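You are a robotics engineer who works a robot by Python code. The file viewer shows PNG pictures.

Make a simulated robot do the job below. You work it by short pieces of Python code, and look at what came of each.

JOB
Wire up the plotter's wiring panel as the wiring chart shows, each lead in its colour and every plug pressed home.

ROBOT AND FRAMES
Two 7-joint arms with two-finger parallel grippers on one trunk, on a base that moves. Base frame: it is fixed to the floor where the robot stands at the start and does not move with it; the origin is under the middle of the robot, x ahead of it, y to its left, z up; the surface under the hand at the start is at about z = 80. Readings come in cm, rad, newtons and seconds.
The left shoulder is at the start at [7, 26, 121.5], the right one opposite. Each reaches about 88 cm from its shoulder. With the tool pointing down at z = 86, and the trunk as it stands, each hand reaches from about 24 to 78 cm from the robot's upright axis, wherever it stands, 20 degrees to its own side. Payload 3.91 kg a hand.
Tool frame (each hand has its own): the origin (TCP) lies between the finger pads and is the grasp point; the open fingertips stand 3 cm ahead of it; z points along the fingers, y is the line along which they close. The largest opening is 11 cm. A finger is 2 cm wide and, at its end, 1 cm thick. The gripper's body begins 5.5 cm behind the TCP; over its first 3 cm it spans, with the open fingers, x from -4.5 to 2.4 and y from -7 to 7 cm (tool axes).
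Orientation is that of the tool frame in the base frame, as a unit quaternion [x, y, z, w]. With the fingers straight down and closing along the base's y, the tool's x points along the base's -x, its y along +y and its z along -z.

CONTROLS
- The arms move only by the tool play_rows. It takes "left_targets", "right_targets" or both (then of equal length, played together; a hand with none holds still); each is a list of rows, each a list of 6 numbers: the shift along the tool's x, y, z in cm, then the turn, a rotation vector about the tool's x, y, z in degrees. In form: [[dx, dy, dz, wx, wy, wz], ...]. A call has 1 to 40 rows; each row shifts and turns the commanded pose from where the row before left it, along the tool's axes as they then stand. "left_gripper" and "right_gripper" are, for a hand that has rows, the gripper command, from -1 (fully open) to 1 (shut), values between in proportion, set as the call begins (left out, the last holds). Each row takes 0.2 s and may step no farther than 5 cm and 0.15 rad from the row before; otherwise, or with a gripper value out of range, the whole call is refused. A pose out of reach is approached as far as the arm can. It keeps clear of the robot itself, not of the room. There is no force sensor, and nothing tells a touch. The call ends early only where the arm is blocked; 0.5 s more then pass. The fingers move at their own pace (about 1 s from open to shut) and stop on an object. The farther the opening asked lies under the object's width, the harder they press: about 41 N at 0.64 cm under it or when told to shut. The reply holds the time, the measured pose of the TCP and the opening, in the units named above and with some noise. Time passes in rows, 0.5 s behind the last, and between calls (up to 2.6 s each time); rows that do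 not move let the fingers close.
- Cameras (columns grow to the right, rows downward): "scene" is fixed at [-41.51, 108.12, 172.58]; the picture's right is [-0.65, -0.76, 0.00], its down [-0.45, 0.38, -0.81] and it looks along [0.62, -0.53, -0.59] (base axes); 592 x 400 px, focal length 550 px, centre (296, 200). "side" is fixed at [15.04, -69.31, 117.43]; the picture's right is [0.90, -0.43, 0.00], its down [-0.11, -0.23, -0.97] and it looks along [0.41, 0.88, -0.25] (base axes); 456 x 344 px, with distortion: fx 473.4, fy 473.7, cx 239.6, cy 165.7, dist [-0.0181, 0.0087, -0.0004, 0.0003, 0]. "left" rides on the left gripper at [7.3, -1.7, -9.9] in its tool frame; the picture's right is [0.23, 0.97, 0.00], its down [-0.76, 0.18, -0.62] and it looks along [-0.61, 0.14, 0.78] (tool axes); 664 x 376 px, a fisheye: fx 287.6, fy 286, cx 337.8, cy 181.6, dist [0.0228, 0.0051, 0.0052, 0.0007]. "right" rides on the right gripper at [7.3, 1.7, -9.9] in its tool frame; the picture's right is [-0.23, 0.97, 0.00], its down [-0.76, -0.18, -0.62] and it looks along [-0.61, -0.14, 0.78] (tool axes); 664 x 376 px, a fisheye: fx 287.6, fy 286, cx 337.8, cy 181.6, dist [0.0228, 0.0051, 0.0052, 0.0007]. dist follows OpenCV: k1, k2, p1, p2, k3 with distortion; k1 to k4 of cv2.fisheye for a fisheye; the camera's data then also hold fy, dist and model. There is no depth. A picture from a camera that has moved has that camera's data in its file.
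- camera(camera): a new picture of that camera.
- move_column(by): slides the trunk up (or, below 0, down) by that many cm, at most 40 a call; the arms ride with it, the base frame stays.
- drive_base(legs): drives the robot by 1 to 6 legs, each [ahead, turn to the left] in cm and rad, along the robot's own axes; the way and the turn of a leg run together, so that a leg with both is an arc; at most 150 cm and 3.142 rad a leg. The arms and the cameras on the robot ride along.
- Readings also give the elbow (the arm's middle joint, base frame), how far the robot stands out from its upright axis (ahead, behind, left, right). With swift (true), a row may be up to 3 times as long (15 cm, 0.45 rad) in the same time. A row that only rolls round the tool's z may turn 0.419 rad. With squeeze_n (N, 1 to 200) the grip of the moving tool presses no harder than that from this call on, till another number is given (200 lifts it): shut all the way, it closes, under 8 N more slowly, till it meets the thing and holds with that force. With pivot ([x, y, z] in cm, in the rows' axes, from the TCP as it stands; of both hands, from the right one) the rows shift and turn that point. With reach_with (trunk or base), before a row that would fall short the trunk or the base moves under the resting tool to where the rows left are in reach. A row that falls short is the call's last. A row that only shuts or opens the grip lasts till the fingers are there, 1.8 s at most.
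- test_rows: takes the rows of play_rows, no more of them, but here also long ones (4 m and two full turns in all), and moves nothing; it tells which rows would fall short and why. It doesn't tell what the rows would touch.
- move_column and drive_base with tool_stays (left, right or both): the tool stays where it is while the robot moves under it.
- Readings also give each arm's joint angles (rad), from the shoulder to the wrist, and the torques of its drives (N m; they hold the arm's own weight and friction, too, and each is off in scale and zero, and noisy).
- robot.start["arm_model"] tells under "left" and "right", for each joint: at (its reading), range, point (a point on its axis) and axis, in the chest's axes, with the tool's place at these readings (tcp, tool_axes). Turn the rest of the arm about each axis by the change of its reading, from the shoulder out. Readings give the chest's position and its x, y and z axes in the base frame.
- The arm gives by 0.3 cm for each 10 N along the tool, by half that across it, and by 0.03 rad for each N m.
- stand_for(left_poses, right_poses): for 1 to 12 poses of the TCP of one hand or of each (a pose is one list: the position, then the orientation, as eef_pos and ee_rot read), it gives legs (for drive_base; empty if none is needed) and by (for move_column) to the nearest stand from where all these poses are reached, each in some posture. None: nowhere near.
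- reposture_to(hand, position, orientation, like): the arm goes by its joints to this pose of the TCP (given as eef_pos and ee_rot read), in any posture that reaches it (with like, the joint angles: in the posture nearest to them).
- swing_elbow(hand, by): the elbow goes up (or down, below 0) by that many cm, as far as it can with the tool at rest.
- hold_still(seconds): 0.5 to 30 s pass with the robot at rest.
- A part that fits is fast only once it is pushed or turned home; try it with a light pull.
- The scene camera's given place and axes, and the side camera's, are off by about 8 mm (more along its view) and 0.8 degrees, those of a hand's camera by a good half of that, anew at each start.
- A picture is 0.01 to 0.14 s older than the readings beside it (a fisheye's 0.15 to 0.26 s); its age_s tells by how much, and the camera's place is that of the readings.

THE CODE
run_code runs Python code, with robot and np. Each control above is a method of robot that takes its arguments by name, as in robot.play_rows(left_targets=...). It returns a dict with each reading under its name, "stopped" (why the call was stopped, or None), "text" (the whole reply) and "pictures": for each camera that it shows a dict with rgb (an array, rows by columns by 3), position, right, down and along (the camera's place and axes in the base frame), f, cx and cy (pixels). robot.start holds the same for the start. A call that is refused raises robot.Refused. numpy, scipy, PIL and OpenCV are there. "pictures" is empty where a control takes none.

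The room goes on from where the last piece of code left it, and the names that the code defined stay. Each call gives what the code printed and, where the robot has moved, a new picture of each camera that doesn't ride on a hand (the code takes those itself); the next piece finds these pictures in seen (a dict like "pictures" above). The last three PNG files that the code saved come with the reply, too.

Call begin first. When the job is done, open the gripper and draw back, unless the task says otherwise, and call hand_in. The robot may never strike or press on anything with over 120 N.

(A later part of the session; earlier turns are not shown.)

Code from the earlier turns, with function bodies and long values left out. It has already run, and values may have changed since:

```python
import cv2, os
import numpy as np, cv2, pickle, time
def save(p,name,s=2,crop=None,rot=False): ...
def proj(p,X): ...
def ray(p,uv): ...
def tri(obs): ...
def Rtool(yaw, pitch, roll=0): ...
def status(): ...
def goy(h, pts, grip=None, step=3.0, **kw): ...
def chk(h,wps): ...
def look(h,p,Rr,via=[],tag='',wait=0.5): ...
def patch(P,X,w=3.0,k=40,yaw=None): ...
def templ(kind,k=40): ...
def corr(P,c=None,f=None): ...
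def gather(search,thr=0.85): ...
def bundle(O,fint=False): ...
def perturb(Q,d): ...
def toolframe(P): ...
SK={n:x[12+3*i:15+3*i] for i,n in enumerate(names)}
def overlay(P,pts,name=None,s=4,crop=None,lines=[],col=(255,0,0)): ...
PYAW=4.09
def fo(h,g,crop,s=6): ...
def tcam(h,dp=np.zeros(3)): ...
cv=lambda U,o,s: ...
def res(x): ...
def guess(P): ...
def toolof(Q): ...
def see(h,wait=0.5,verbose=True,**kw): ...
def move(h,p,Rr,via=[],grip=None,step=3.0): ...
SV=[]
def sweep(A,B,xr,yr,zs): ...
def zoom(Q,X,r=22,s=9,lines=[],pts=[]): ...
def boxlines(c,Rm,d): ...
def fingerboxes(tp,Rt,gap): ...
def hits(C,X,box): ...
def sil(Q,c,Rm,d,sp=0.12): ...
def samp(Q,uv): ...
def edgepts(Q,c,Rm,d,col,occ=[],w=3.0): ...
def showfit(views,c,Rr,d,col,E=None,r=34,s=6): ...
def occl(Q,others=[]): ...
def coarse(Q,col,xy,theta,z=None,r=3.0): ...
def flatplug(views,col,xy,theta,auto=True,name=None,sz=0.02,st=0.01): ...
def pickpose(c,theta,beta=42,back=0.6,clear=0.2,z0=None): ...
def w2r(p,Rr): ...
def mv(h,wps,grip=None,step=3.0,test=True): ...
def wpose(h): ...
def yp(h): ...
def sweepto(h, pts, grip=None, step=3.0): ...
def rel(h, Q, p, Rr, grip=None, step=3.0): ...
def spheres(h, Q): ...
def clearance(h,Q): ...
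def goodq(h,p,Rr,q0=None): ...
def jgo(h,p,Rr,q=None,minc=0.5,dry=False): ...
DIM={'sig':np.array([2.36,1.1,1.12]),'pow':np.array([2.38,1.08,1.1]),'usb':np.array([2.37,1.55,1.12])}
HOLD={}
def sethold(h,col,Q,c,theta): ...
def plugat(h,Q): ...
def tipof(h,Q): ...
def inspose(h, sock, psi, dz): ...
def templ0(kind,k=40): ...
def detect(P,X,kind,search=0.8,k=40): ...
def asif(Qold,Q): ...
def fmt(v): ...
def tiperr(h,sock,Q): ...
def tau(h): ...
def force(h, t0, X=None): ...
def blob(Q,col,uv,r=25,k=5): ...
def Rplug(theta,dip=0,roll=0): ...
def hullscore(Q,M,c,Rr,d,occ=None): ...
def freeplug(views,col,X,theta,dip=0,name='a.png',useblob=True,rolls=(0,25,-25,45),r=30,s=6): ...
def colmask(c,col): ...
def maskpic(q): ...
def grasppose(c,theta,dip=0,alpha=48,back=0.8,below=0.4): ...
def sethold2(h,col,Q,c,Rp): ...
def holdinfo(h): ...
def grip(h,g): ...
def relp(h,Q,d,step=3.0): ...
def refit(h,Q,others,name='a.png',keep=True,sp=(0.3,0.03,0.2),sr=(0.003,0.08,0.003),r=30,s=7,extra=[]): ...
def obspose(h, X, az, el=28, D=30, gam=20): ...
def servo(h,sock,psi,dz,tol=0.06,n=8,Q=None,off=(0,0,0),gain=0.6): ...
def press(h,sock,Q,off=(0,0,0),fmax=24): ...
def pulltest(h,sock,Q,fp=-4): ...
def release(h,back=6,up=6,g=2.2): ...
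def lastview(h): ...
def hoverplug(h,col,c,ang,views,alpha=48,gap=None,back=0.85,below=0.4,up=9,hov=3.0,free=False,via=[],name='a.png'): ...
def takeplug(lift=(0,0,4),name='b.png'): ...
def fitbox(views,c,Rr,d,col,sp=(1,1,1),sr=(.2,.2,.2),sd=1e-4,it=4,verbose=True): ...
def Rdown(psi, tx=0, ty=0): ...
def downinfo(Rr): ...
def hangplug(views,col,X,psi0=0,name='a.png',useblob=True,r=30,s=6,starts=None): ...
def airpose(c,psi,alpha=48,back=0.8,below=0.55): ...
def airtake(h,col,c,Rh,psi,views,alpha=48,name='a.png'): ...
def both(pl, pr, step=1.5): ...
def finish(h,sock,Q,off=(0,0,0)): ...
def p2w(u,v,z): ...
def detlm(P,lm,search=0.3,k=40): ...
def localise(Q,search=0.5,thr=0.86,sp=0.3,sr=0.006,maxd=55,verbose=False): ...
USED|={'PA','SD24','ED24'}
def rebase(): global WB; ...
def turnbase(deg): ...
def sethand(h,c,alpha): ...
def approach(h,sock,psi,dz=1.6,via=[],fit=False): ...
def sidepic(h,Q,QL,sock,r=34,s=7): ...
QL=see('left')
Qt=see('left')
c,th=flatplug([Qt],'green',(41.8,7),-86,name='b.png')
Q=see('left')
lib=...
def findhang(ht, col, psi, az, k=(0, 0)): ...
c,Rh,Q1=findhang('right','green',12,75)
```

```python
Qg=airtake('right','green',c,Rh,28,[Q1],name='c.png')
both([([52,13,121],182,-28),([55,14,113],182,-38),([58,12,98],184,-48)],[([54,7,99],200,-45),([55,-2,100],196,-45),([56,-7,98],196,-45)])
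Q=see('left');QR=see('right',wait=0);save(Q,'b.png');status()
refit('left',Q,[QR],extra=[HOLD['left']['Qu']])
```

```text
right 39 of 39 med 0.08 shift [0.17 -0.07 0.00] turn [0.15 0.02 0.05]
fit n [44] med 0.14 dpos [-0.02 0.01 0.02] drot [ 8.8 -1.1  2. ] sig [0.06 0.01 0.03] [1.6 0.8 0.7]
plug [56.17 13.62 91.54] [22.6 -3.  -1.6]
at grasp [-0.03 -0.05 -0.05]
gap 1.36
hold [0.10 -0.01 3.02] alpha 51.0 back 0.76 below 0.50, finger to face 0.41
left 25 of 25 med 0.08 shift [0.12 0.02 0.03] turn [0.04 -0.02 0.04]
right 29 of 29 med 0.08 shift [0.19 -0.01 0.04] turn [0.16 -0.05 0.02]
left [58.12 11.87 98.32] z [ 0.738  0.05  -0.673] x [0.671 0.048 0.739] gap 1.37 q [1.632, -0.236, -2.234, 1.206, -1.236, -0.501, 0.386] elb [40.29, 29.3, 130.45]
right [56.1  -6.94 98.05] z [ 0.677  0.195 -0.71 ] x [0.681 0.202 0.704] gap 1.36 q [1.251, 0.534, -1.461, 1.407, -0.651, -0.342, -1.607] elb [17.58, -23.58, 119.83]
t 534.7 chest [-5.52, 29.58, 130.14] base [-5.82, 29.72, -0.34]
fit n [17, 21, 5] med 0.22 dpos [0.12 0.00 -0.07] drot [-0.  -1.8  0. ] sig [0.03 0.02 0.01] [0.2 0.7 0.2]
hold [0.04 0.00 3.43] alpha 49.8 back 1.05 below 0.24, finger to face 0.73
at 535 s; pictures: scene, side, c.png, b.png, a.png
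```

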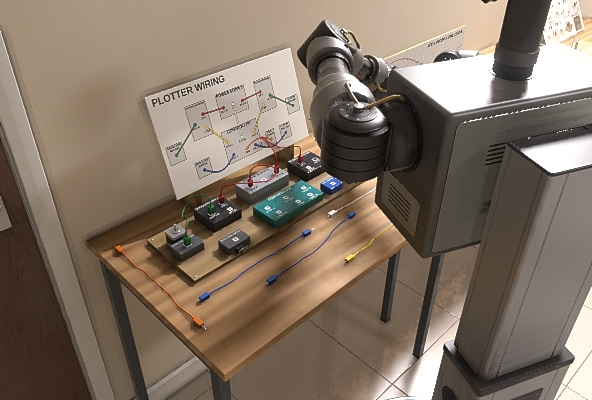

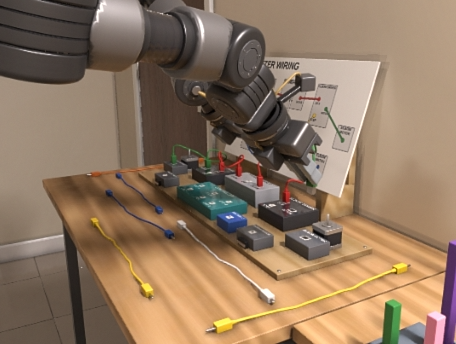

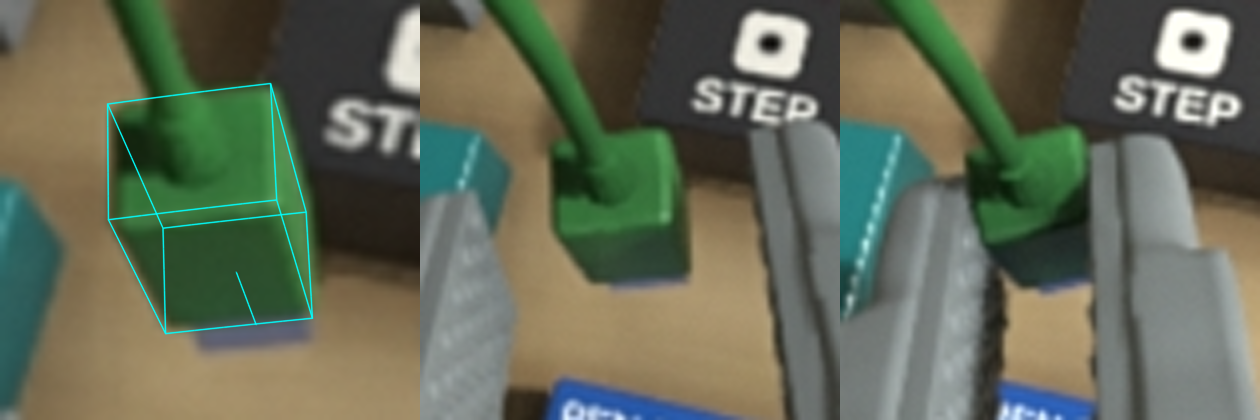

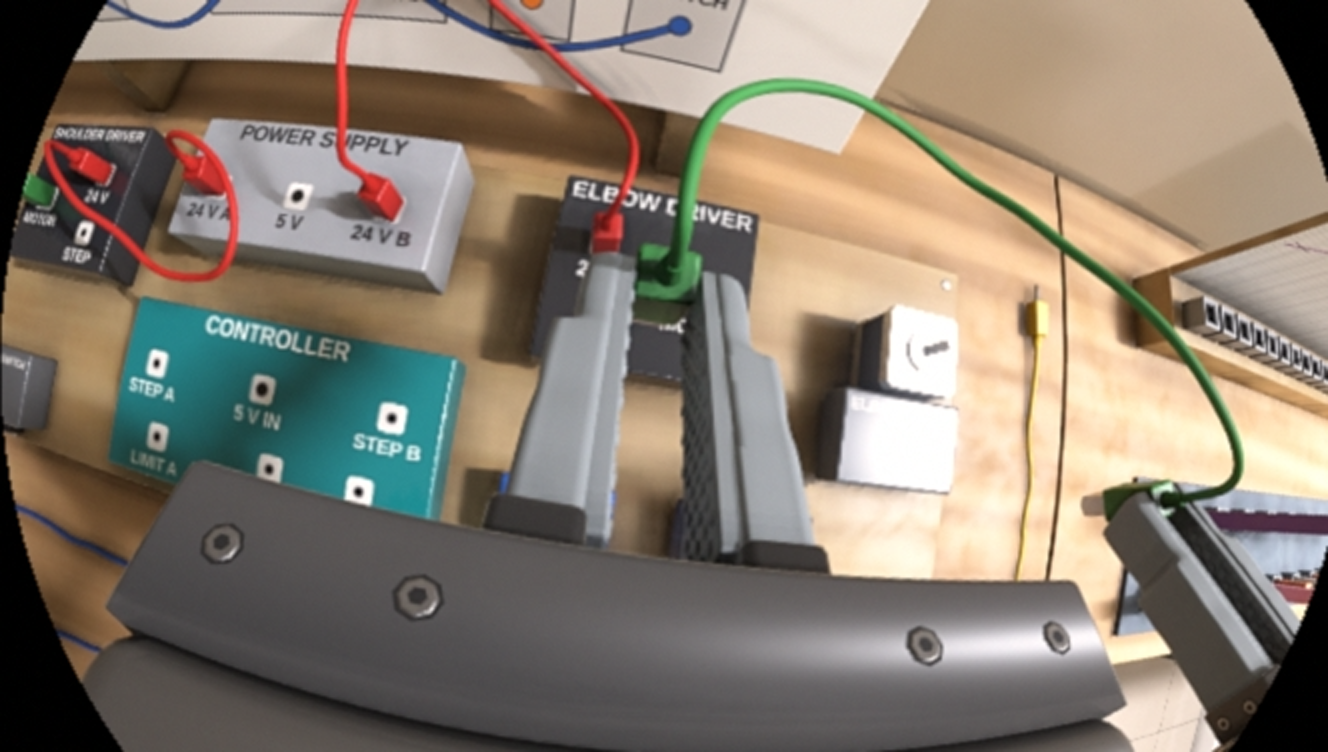

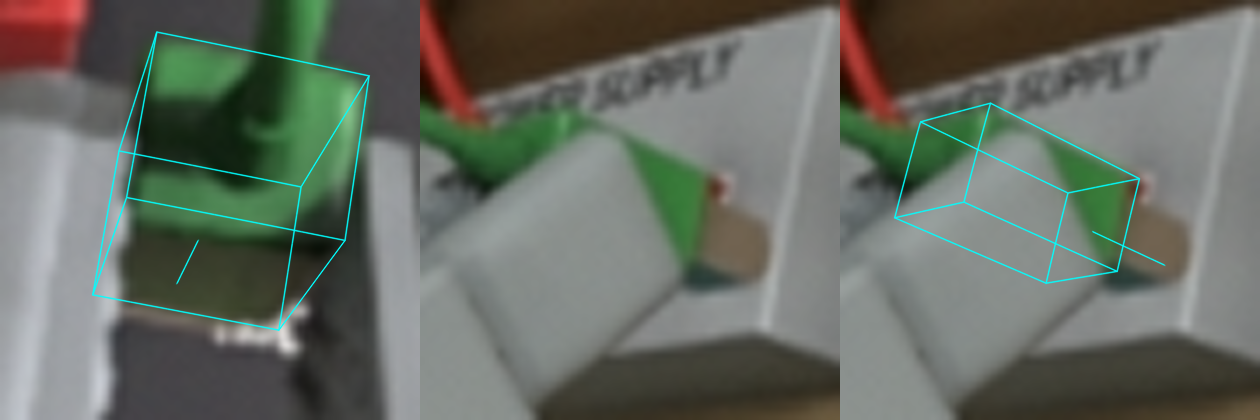

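```python
both([([60,10.5,95],184,-49)],[([57,-8,96],198,-45)])
Q=approach('left','EDM',PYAW);os.replace('a.png','b.png');status()
Q,ok=finish('left','EDM',Q)
```

```text
left 16 of 16 med 0.11 shift [0.15 0.01 0.09] turn [0.23 -0.13 0.02]
 servo [-0.29 -0.01 -1.20] 0.3 deg 16
 servo [0.05 0.02 0.02] 0.4 deg 15
right 12 of 12 med 0.12 shift [0.20 -0.08 -0.03] turn [0.21 -0.04 0.17]
left [61.55  9.03 89.43] z [ 0.764  0.052 -0.643] x [0.642 0.046 0.765] gap 1.37 q [1.304, -0.288, -2.087, 0.66, -0.99, -0.698, -0.133] elb [37.2, 28.58, 119.16]
right [56.95 -8.06 96.06] z [ 0.676  0.216 -0.704] x [0.67  0.216 0.71 ] gap 1.36 q [1.23, 0.517, -1.477, 1.304, -0.597, -0.257, -1.691] elb [17.83, -23.03, 118.68]
t 538.6 chest [-5.67, 29.55, 130.11] base [-5.82, 29.72, -0.34]
 press [-0.04 0.03 0.02] F [0.1 0.6 0. ] 1.37 16
 press [-0.02 -0.01 -0.18] F [0.2 0.9 0.3] 1.37 16
 press [-0.02 -0.06 -0.33] F [1.4 2.  3.1] 1.37 16
 press [-0.01 -0.06 -0.62] F [0.9 1.5 3.7] 1.37 14
 press [-0.01 -0.06 -0.75] F [0.1 1.9 7.6] 1.37 14
 press [-0.01 -0.06 -0.87] F [-0.4  2.5 12.5] 1.37 14
 press [0.00 -0.05 -1.17] F [-1.4  1.6 11. ] 1.37 12
 press [0.01 -0.06 -1.30] F [-0.2  3.  15.3] 1.37 12
 press [0.02 -0.05 -1.31] F [-1.5  2.1 21.2] 1.37 11
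right 11 of 11 med 0.09 shift [0.10 -0.13 -0.11] turn [0.21 -0.10 0.03]
 pull [0.01 -0.06 -1.30] F [ 1.1  1.3 11. ]
 pull [0.00 -0.05 -1.30] F [ 3.1 -0.2 -0.4]
 pull [0.00 -0.05 -1.30] F [ 1.5 -1.3 -2.8]
 pull [-0.00 -0.05 -1.30] F [-2.6 -0.6 -8.1]
HOME
at 552 s; pictures: scene, side, b.png, a.png
```

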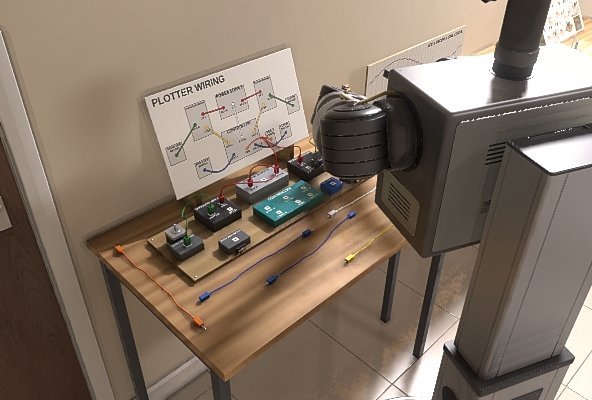

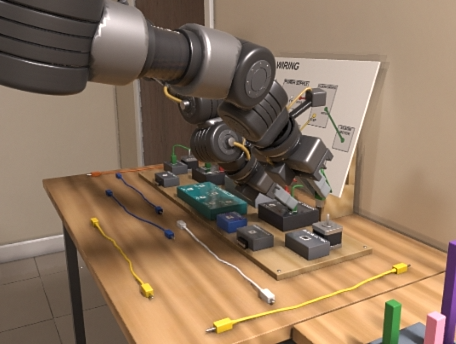

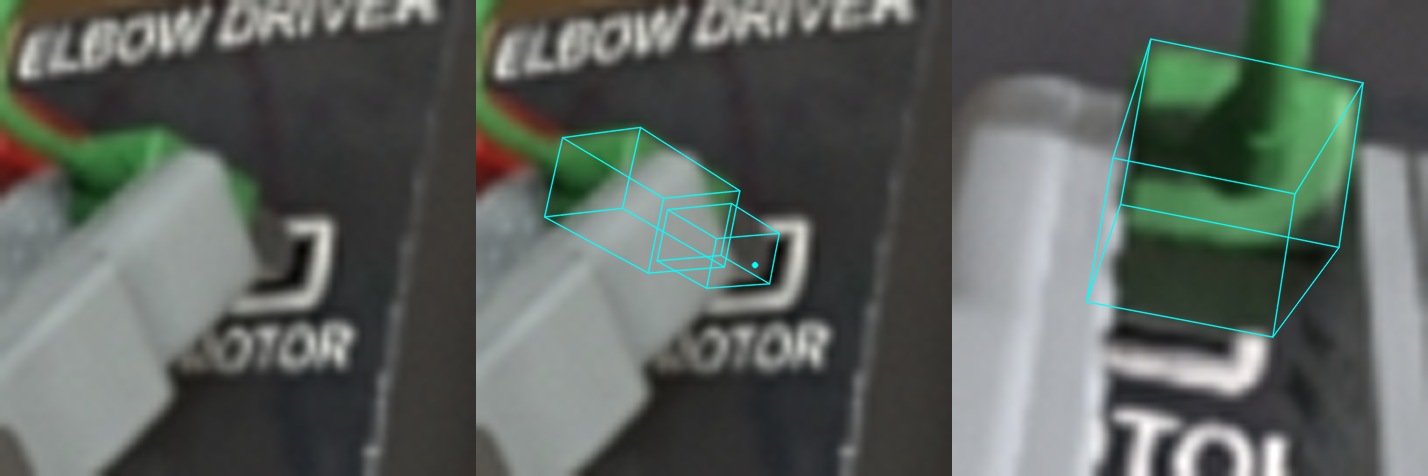

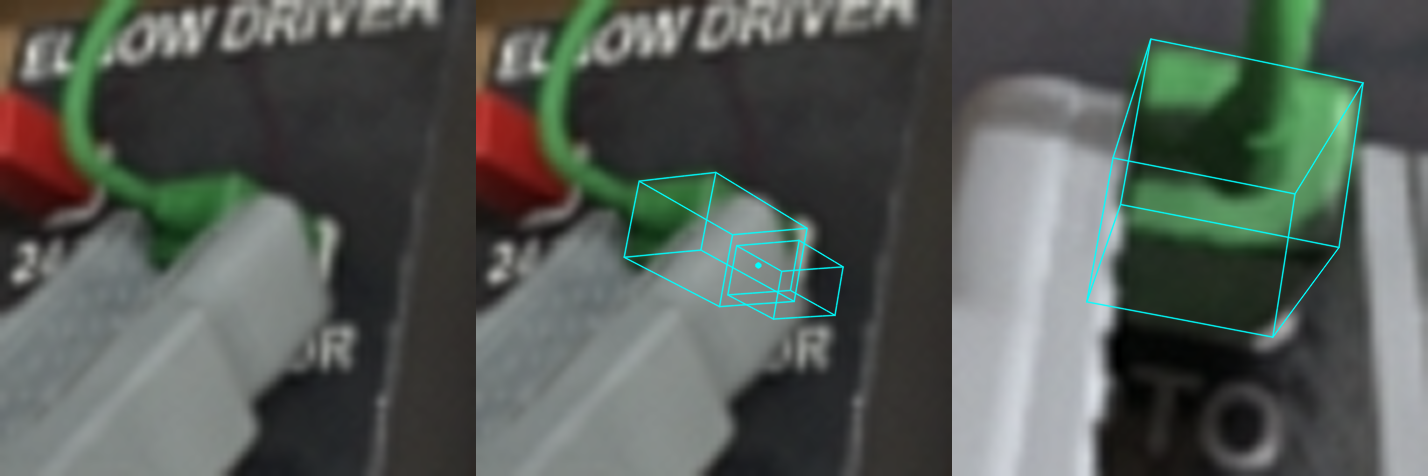

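```python
src=open('lib12.py').read().replace("box(-16,5,-35,35,85.5)","box(-16,5,-35,35,87)");i=src.index('def clearance');j=src.index('def goodq');exec(src[i:j]);open('lib12.py','w').write(src)
USED.add('EDM');release('left',back=6,up=6)
jgo('left',[50,18,102],Rtool(210,-10))
grip('left',11)
jgo('left',*obspose('left',SK['EM']+[0,0,3],-72,el=28,D=33))
p,Rr=inspose('right','EM',PYAW,4);mv('right',[(p+[-1,0,2],Rr),(p,Rr)],step=1.5)
Q=see('right');QL=see('left',wait=0);save(QL,'c.png',rot=True);save(Q,'b.png')
refit('right',Q,[QL],extra=[HOLD['right']['Qu']])
```

```text
jgo left [ 1.858 -0.019 -2.179  1.49  -1.107  0.21   0.777] m 0.36 {'table': np.float64(14.8), 'panel': np.float64(7.9), 'chart': np.float64(13.9), 'pegs': np.float64(29.1), 'other': np.float64(2.6)}
jgo left [ 1.423  0.487 -1.687  1.626 -0.652 -0.248  1.636] m 0.81 {'table': np.float64(15.6), 'panel': np.float64(8.8), 'chart': np.float64(14.2), 'pegs': np.float64(38.7), 'other': np.float64(13.1)}
right 28 of 29 med 0.08 shift [0.05 -0.13 -0.03] turn [0.15 -0.11 0.12]
left 7 of 7 med 0.08 shift [0.12 -0.07 -0.05] turn [-0.17 -0.09 -0.08]
fit n [17, 12, 12] med 0.25 dpos [-0.02 0.01 0.01] drot [ 0.  -0.3 -0. ] sig [0.04 0.01 0.02] [0.2 0.7 0.2]
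hold [0.10 0.00 3.00] alpha 51.3 back 0.74 below 0.51, finger to face 0.38
at 562 s; pictures: scene, side, c.png, b.png, a.png
```

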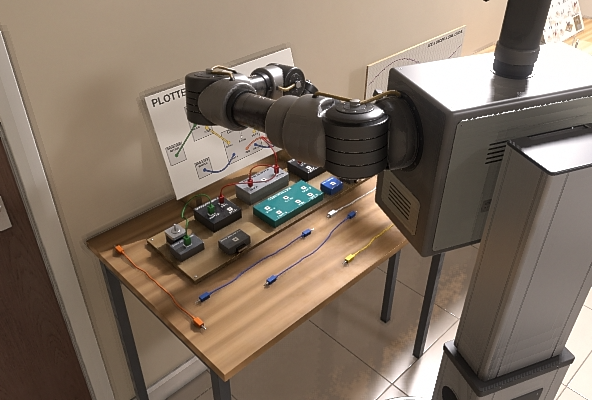

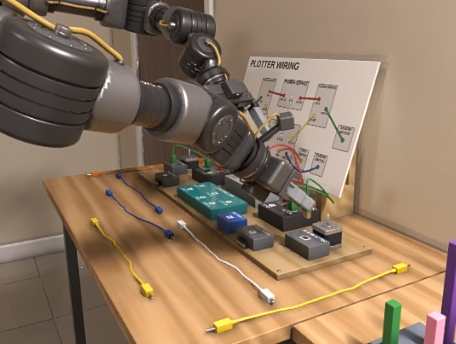

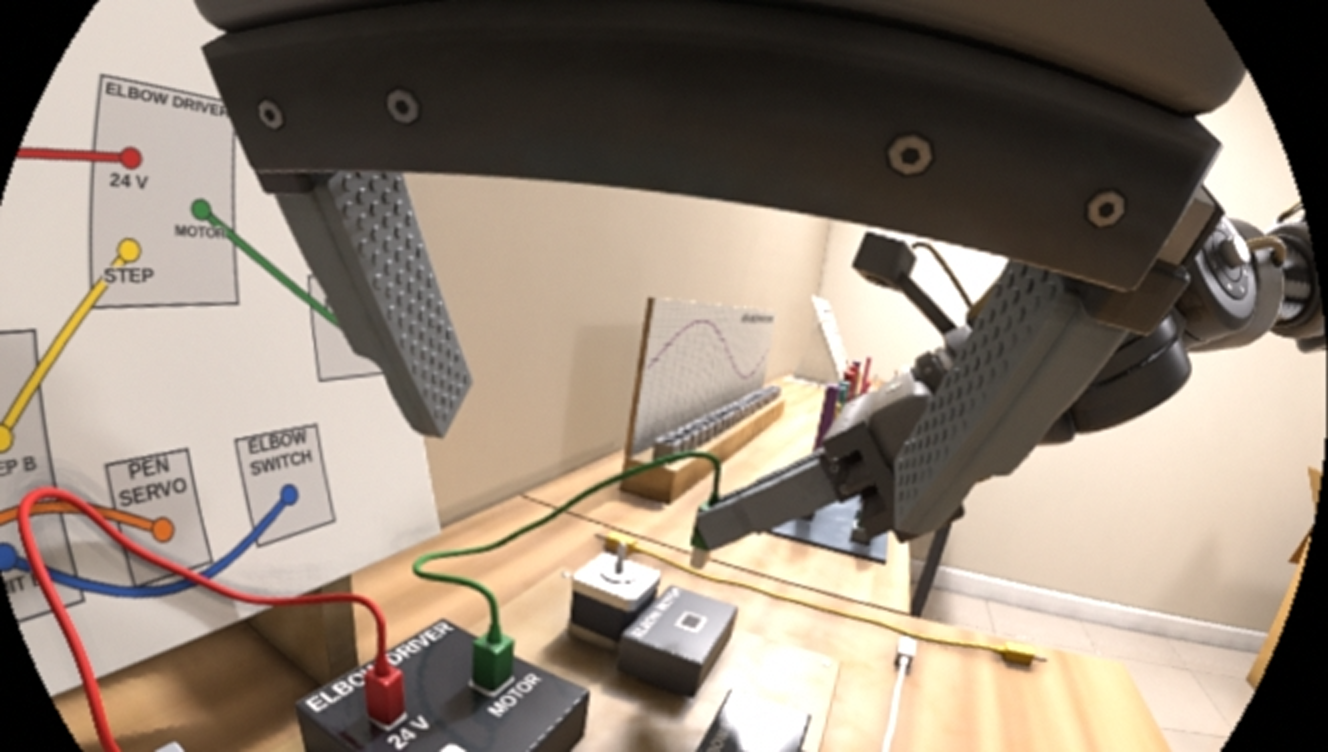

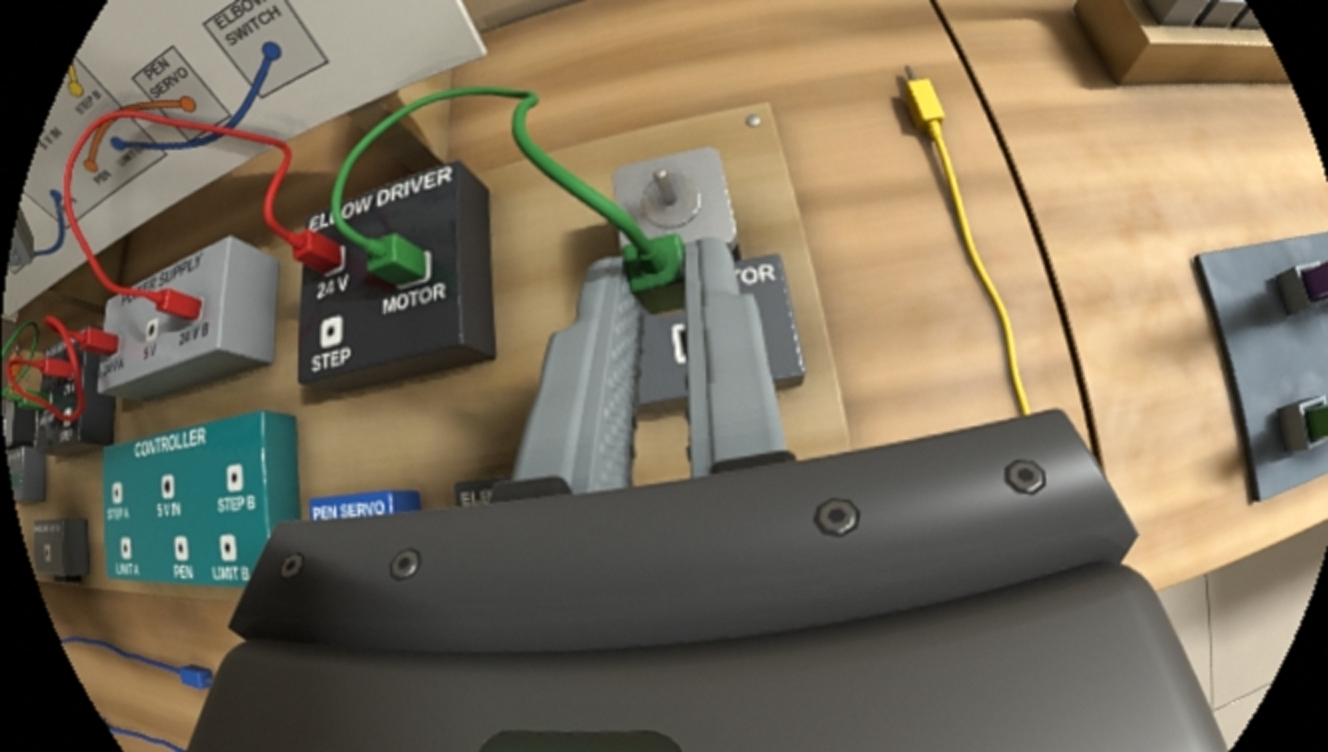

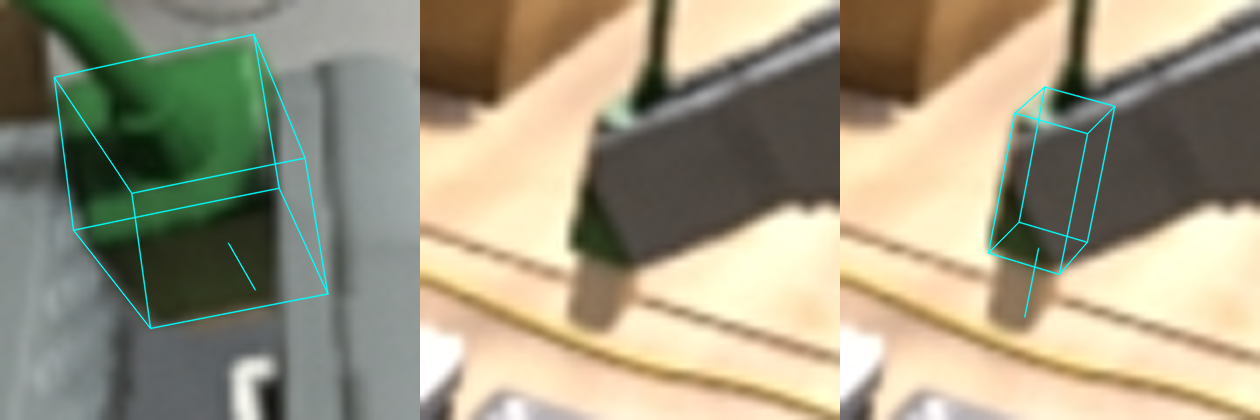

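```python
Q=approach('right','EM',PYAW)
```

```text
right 27 of 27 med 0.07 shift [0.18 -0.05 -0.05] turn [0.12 -0.03 0.06]
 servo [-0.06 -0.02 -1.31] 0.4 deg 27
 servo [-0.09 0.00 -0.09] 0.4 deg 29
 servo [-0.10 0.02 -0.10] 0.4 deg 29
 servo [0.02 -0.01 0.04] 0.4 deg 28
left 6 of 6 med 0.05 shift [0.16 -0.02 -0.04] turn [-0.21 -0.01 -0.07]
at 566 s; pictures: scene, side, a.png
```

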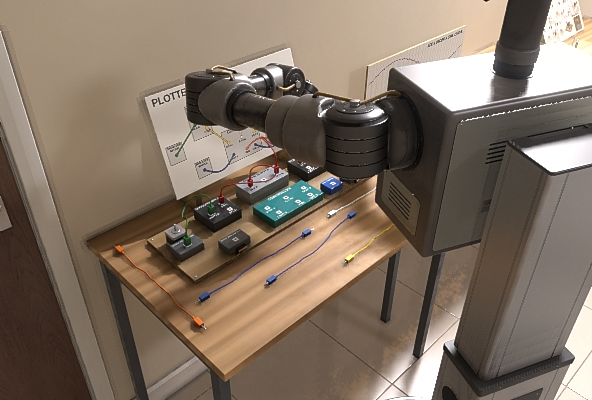

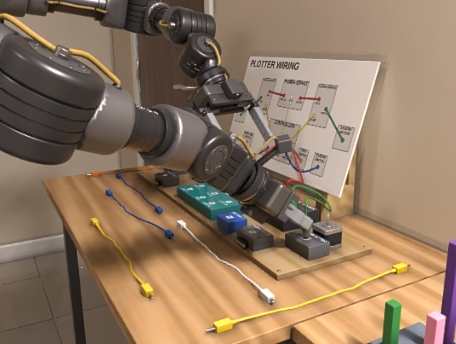

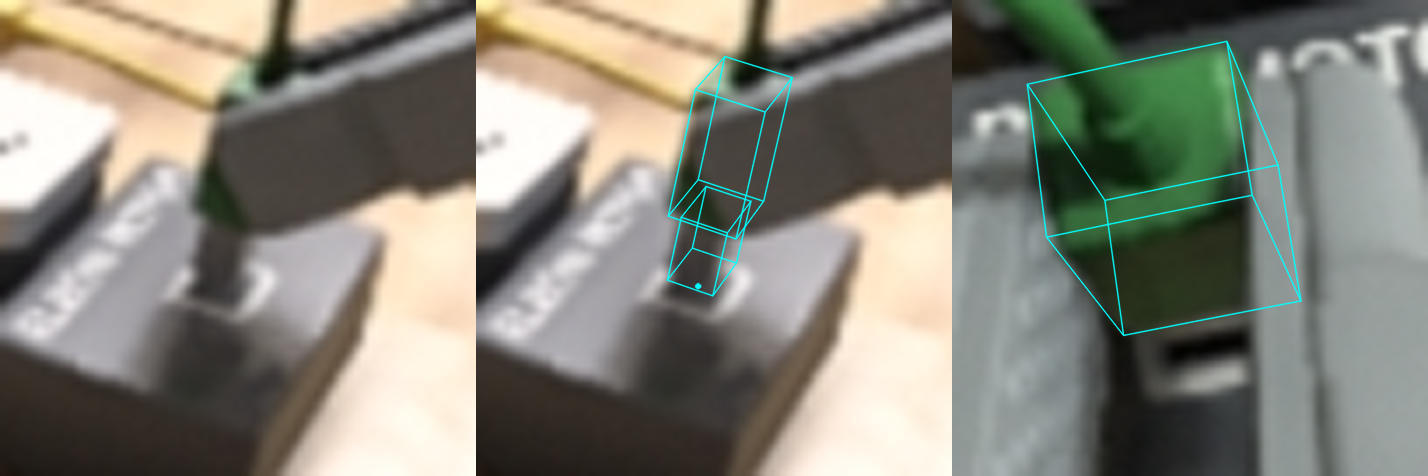

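```python
Q,ok=finish('right','EM',Q)
print(ok)
```

```text
 press [-0.08 -0.06 0.08] F [-0.1  0.2 -0.2] 1.39 27
 press [-0.10 -0.05 -0.11] F [-0.1  0.7  0.2] 1.39 28
 press [-0.09 -0.02 -0.29] F [-3.2  0.4  3. ] 1.39 28
 press [-0.09 -0.02 -0.55] F [-3.   0.4  2.3] 1.39 28
 press [-0.09 -0.02 -0.67] F [-3.1  0.1  6.9] 1.39 28
 press [-0.08 -0.02 -0.74] F [-1.8  0.5 10.3] 1.39 28
 press [-0.08 -0.02 -0.91] F [-3.1  0.1 11.8] 1.39 28
 press [-0.06 -0.01 -1.21] F [ 0.2 -0.6 12.9] 1.39 28
 press [-0.06 -0.01 -1.21] F [ 0.  -1.4 18.8] 1.39 28
 press [-0.05 -0.01 -1.22] F [ 0.6 -2.  24.3] 1.39 28
left 6 of 6 med 0.09 shift [0.23 0.01 -0.06] turn [-0.21 -0.05 -0.02]
 pull [-0.06 -0.01 -1.23] F [-3.2 -0.4 15.5]
 pull [-0.07 -0.01 -1.22] F [-2.7 -0.1  6.8]
 pull [-0.07 -0.01 -1.22] F [0.3 1.9 1.6]
 pull [-0.07 -0.01 -1.22] F [ 2.8  2.1 -4.8]
HOME
True
at 580 s; pictures: scene, side, a.png
```

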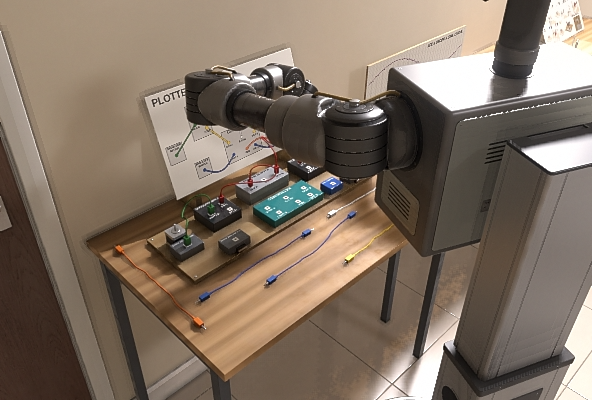

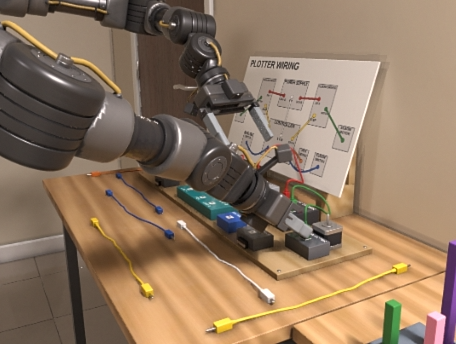

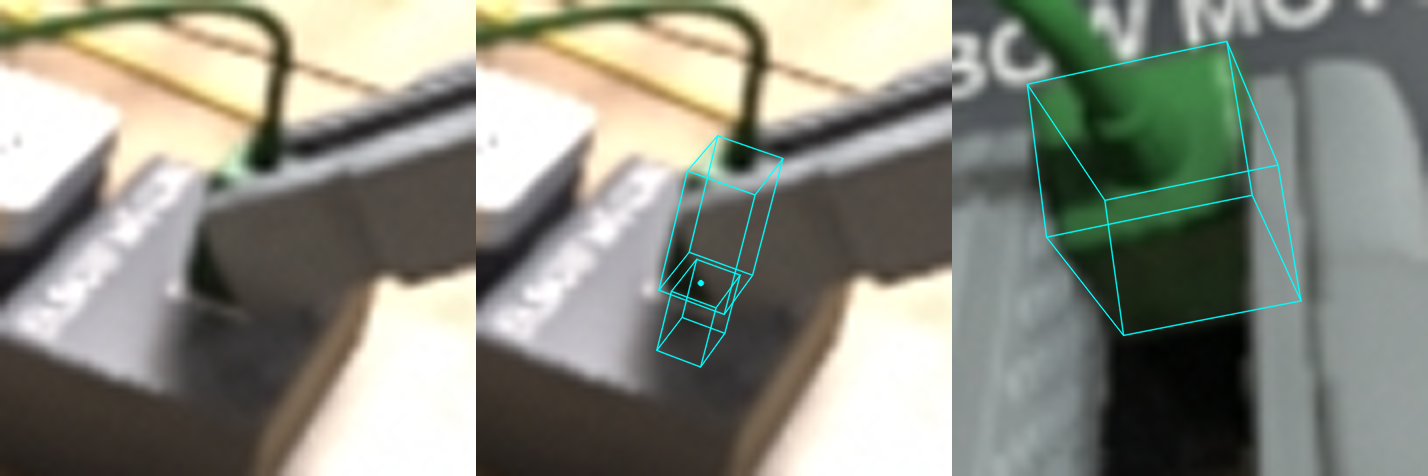

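```python
USED.add('EM'); release('right',back=6,up=8)
status()
import os,glob
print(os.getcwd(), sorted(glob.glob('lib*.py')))
import re
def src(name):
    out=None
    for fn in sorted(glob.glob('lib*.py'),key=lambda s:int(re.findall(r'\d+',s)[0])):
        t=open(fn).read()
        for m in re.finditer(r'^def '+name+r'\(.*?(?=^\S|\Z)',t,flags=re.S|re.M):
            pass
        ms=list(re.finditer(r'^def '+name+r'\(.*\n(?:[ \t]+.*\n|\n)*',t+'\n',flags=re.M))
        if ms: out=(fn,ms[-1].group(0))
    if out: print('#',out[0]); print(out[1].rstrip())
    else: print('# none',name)
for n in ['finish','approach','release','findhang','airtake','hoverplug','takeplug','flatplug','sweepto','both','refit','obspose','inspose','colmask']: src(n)
print(DIM)
```

```text
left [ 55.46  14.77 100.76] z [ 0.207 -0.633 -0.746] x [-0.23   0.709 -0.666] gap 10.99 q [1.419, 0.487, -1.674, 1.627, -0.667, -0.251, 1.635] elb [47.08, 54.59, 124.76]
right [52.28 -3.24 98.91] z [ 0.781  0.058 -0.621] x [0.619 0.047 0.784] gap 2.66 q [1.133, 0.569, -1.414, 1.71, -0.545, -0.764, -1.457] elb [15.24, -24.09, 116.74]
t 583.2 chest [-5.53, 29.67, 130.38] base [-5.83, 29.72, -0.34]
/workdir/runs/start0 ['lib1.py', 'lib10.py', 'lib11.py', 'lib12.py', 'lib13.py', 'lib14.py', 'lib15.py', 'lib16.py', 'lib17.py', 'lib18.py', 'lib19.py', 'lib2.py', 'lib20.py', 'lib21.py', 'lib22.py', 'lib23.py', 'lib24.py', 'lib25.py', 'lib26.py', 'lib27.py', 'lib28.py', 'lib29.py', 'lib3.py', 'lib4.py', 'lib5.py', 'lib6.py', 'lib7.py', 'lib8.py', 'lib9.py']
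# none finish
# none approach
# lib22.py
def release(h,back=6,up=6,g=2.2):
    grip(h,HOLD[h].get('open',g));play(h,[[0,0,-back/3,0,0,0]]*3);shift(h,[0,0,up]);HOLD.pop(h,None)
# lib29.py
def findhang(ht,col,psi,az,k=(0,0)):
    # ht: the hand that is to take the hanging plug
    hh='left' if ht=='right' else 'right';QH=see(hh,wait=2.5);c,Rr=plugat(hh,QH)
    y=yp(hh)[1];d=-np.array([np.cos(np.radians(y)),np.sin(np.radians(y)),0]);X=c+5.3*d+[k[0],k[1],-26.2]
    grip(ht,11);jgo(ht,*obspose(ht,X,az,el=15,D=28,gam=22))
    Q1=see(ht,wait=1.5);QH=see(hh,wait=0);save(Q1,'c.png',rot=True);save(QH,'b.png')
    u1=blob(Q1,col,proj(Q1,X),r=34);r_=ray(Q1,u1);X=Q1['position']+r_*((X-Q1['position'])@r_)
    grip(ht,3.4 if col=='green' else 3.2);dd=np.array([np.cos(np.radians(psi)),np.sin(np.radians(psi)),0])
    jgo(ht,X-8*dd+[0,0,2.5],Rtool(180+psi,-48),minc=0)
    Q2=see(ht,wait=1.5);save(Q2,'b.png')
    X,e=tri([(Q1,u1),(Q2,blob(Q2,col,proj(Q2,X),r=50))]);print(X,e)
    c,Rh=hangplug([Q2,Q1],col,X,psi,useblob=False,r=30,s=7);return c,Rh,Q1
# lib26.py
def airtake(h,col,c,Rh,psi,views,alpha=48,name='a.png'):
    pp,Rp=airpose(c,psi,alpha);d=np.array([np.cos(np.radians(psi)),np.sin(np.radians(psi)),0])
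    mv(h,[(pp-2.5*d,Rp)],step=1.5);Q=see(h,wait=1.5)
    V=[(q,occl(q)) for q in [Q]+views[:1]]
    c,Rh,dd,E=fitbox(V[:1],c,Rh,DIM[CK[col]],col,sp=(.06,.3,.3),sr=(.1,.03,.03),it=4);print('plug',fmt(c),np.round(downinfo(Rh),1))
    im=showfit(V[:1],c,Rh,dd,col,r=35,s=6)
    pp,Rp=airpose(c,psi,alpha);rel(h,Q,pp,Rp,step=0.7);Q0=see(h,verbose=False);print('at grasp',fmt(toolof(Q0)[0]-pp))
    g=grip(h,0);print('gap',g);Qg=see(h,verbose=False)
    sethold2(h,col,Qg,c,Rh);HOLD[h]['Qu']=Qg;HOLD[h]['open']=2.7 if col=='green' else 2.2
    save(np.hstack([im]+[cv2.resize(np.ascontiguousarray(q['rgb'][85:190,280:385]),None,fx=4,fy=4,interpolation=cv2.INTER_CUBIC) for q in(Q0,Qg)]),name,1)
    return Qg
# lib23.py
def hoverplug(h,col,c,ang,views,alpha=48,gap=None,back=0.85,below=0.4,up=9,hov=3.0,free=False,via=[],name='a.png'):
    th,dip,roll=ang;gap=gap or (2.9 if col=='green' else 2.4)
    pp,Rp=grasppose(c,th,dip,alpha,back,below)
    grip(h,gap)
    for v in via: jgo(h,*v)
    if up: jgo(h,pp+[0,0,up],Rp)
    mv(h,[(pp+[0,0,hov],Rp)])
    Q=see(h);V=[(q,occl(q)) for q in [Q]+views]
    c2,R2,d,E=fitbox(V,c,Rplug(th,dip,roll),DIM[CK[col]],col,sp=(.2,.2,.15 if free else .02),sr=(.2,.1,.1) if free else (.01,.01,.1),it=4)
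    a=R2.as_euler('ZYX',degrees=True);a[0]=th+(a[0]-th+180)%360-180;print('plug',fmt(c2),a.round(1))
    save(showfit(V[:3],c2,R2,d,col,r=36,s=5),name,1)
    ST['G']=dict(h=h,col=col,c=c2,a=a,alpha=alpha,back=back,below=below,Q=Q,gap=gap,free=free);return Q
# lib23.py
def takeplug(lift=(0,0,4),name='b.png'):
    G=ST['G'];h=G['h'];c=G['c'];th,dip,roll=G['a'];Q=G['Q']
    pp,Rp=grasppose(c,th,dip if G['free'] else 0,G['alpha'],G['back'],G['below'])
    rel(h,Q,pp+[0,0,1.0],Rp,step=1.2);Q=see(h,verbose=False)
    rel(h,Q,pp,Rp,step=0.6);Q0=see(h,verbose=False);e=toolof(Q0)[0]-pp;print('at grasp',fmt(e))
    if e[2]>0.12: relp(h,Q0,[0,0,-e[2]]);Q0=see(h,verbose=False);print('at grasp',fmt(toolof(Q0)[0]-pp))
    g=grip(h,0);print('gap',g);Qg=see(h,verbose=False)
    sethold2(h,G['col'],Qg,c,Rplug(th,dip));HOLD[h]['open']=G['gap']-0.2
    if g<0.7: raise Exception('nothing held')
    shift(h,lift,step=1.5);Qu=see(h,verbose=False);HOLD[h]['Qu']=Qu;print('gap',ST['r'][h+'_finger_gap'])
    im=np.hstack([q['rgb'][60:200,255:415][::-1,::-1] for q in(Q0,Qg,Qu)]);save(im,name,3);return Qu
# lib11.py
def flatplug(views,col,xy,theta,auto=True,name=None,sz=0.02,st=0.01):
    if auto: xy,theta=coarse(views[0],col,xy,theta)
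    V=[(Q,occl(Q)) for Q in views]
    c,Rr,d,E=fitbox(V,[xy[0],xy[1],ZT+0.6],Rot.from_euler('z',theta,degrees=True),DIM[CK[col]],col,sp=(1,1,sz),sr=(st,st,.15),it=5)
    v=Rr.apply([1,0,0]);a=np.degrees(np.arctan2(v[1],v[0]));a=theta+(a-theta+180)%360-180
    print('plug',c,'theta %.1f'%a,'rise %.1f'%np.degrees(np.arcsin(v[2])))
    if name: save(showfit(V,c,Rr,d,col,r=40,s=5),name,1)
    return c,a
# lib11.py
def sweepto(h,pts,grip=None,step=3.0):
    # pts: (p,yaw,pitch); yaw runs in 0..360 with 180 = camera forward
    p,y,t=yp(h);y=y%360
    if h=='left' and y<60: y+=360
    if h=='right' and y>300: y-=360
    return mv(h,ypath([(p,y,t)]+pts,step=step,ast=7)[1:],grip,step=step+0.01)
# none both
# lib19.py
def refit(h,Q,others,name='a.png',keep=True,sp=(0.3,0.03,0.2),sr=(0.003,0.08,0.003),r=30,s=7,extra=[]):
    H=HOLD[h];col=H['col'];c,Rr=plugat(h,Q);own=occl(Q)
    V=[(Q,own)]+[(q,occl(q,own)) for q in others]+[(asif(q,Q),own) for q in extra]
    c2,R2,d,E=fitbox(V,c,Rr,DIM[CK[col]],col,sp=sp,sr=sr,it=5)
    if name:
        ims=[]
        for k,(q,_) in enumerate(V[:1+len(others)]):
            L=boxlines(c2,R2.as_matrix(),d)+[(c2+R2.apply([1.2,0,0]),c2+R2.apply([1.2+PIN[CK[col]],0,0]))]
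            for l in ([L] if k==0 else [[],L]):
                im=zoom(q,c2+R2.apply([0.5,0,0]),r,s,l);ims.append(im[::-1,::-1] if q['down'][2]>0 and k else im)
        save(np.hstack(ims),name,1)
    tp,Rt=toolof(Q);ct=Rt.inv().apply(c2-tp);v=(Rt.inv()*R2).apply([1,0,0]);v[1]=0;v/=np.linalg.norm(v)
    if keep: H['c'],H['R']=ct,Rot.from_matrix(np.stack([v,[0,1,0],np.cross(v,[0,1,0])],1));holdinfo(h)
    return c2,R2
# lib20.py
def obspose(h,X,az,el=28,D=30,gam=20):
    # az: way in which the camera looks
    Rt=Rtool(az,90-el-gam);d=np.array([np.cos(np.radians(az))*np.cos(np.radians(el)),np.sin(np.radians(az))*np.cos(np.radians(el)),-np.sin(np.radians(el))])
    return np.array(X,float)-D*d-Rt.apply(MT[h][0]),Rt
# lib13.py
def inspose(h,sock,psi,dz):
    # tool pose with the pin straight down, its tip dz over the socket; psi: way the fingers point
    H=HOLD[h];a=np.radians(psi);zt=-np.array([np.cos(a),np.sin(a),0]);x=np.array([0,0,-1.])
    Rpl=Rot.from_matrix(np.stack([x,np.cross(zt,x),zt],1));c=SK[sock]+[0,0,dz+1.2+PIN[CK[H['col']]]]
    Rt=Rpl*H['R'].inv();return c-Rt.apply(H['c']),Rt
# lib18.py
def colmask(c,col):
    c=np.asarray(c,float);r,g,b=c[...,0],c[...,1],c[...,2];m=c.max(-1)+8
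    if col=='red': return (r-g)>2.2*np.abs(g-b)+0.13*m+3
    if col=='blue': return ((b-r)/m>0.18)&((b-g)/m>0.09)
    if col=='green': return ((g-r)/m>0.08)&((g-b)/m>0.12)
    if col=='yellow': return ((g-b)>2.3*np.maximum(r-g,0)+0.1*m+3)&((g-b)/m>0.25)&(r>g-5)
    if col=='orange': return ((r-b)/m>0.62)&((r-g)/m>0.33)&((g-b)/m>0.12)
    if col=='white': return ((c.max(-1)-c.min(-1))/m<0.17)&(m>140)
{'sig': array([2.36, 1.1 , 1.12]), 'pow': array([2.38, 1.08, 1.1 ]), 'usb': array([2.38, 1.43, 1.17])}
at 583 s; pictures: scene, side
```

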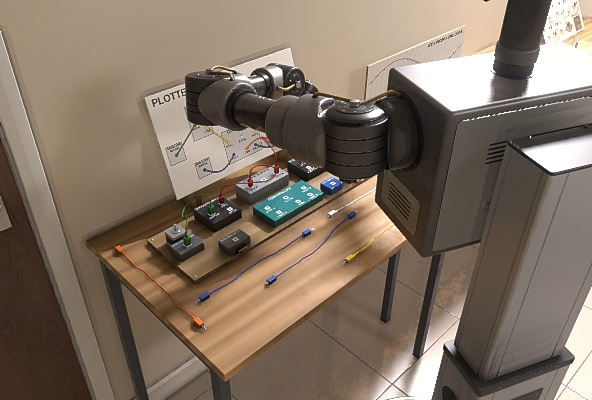

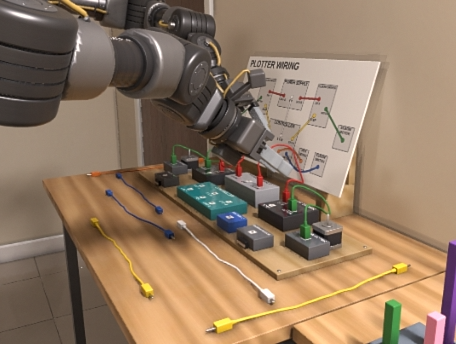

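```python
grip('right',6)
jgo('left',[46,36,106],Rtool(200,-15))
jgo('right',[46,8,104],Rtool(165,-15))
turnbase(0)
Ql=see('left');Qr=see('right',wait=0);save(Ql,'a.png');save(Qr,'b.png');status()
```

```text
jgo left [ 2.045  0.381 -2.233  2.2   -1.135 -0.08   0.817] m 0.31 {'table': np.float64(17.5), 'panel': np.float64(10.6), 'chart': np.float64(14.2), 'pegs': np.float64(39.5), 'other': np.float64(10.6)}
jgo right [ 1.869  0.02  -2.088  1.633 -1.034  0.006 -0.039] m 0.42 {'table': np.float64(16.0), 'panel': np.float64(9.1), 'chart': np.float64(19.1), 'pegs': np.float64(19.7), 'other': np.float64(10.6)}
[-5.4, 29.3, 0.003]
left 15 of 15 med 0.12 shift [0.09 0.15 -0.15] turn [-0.19 -0.08 0.03]
right 32 of 32 med 0.07 shift [0.04 0.09 0.04] turn [-0.02 -0.07 0.04]
left 16 of 16 med 0.09 shift [0.06 -0.05 -0.11] turn [-0.16 -0.05 -0.01]
right 32 of 32 med 0.06 shift [-0.08 -0.08 -0.04] turn [-0.01 -0.09 -0.01]
WB [0.    0.    0.017] [-0.027  0.074 -0.   ]
left 15 of 15 med 0.09 shift [0.09 0.04 -0.03] turn [-0.15 -0.11 -0.02]
right 32 of 32 med 0.06 shift [-0.01 -0.08 -0.01] turn [0.05 -0.08 -0.05]
left [ 41.06  52.7  106.02] z [ 0.2    0.166 -0.966] x [0.749 0.609 0.26 ] gap 10.99 q [2.042, 0.379, -2.236, 2.199, -1.134, -0.086, 0.817] elb [34.13, 67.23, 145.0]
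right [ 50.47  26.25 104.12] z [ 0.255  0.02  -0.967] x [0.964 0.076 0.256] gap 5.95 q [1.84, 0.037, -2.035, 1.623, -1.087, -0.014, -0.068] elb [38.34, 4.7, 139.39]
t 591.1 chest [-5.58, 29.7, 130.61] base [-5.4, 29.3, 0.001]
at 591 s; pictures: scene, side, a.png, b.png
```

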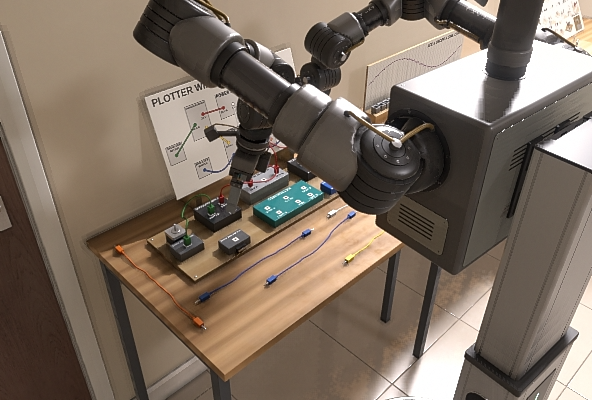

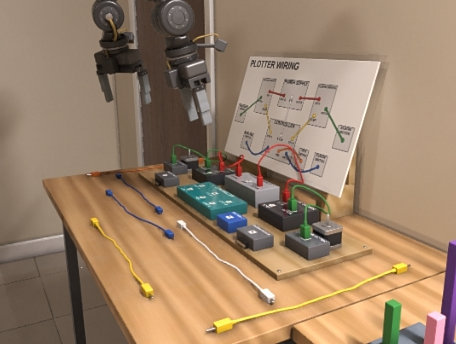

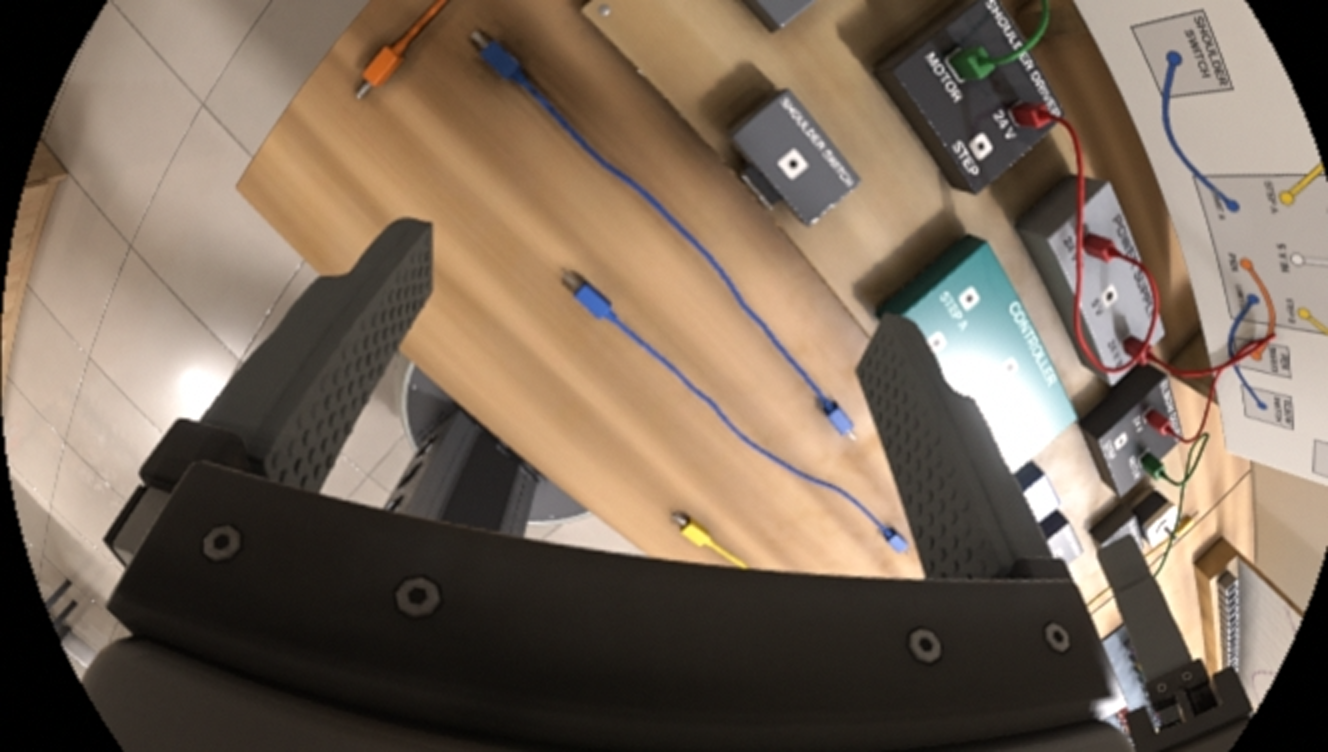

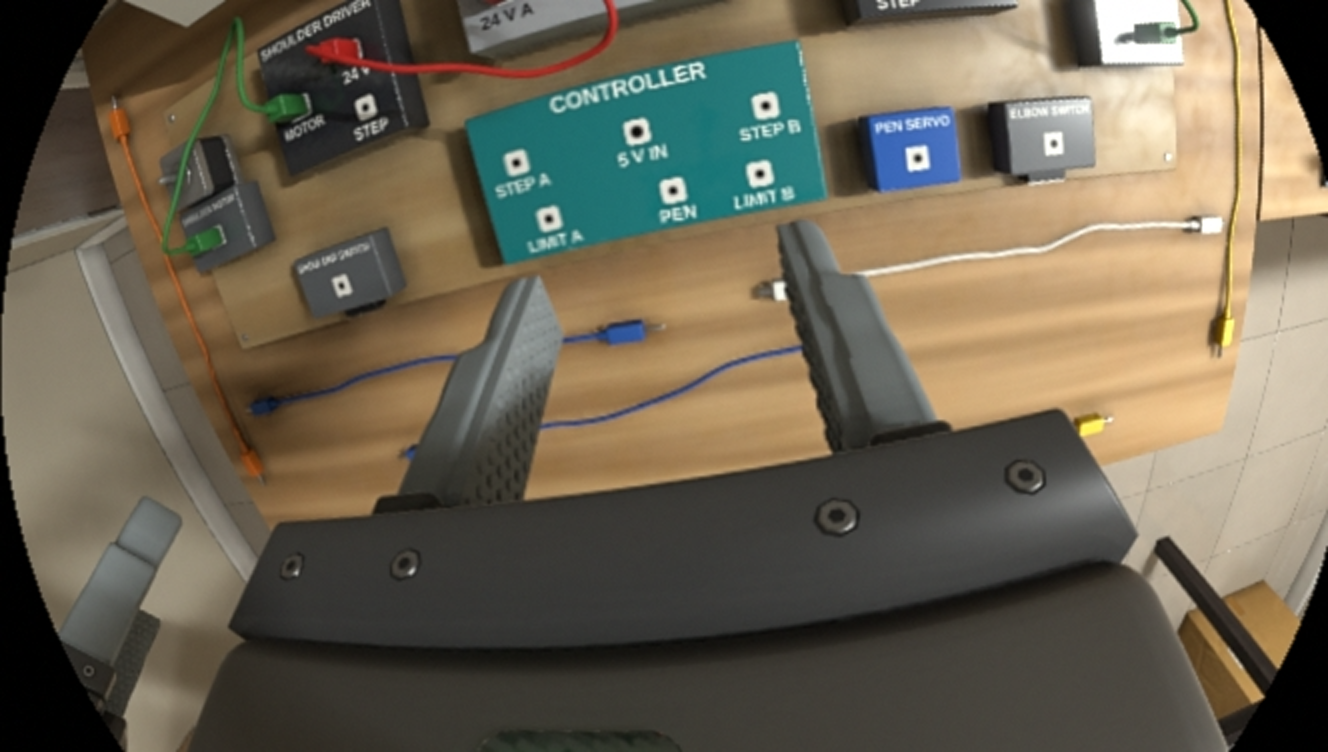

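```python
Qr0,Ql0=Qr,Ql
grip('right',11)
jgo('right',[43,17,95],Rtool(140,0))
Qt=see('right');save(Qt,'a.png')
c,th=flatplug([Qt],'white',(44.3,21),94,name='b.png')
```

```text
jgo right [ 1.694  0.24  -2.124  1.788 -1.035  0.009  0.643] m 0.43 {'table': np.float64(11.3), 'panel': np.float64(6.8), 'chart': np.float64(21.1), 'pegs': np.float64(38.3), 'other': np.float64(11.8)}
right 27 of 27 med 0.08 shift [-0.08 -0.00 0.12] turn [-0.04 -0.01 -0.05]
fit n [57] med 0.13 dpos [0.19 0.03 0.00] drot [-0.2  0.  -1. ] sig [0.02 0.01 0.02] [0.5 0.6 0.8]
plug [44.244 20.862 80.721] theta 94.0 rise -0.0
at 594 s; pictures: scene, side, a.png, b.png
```

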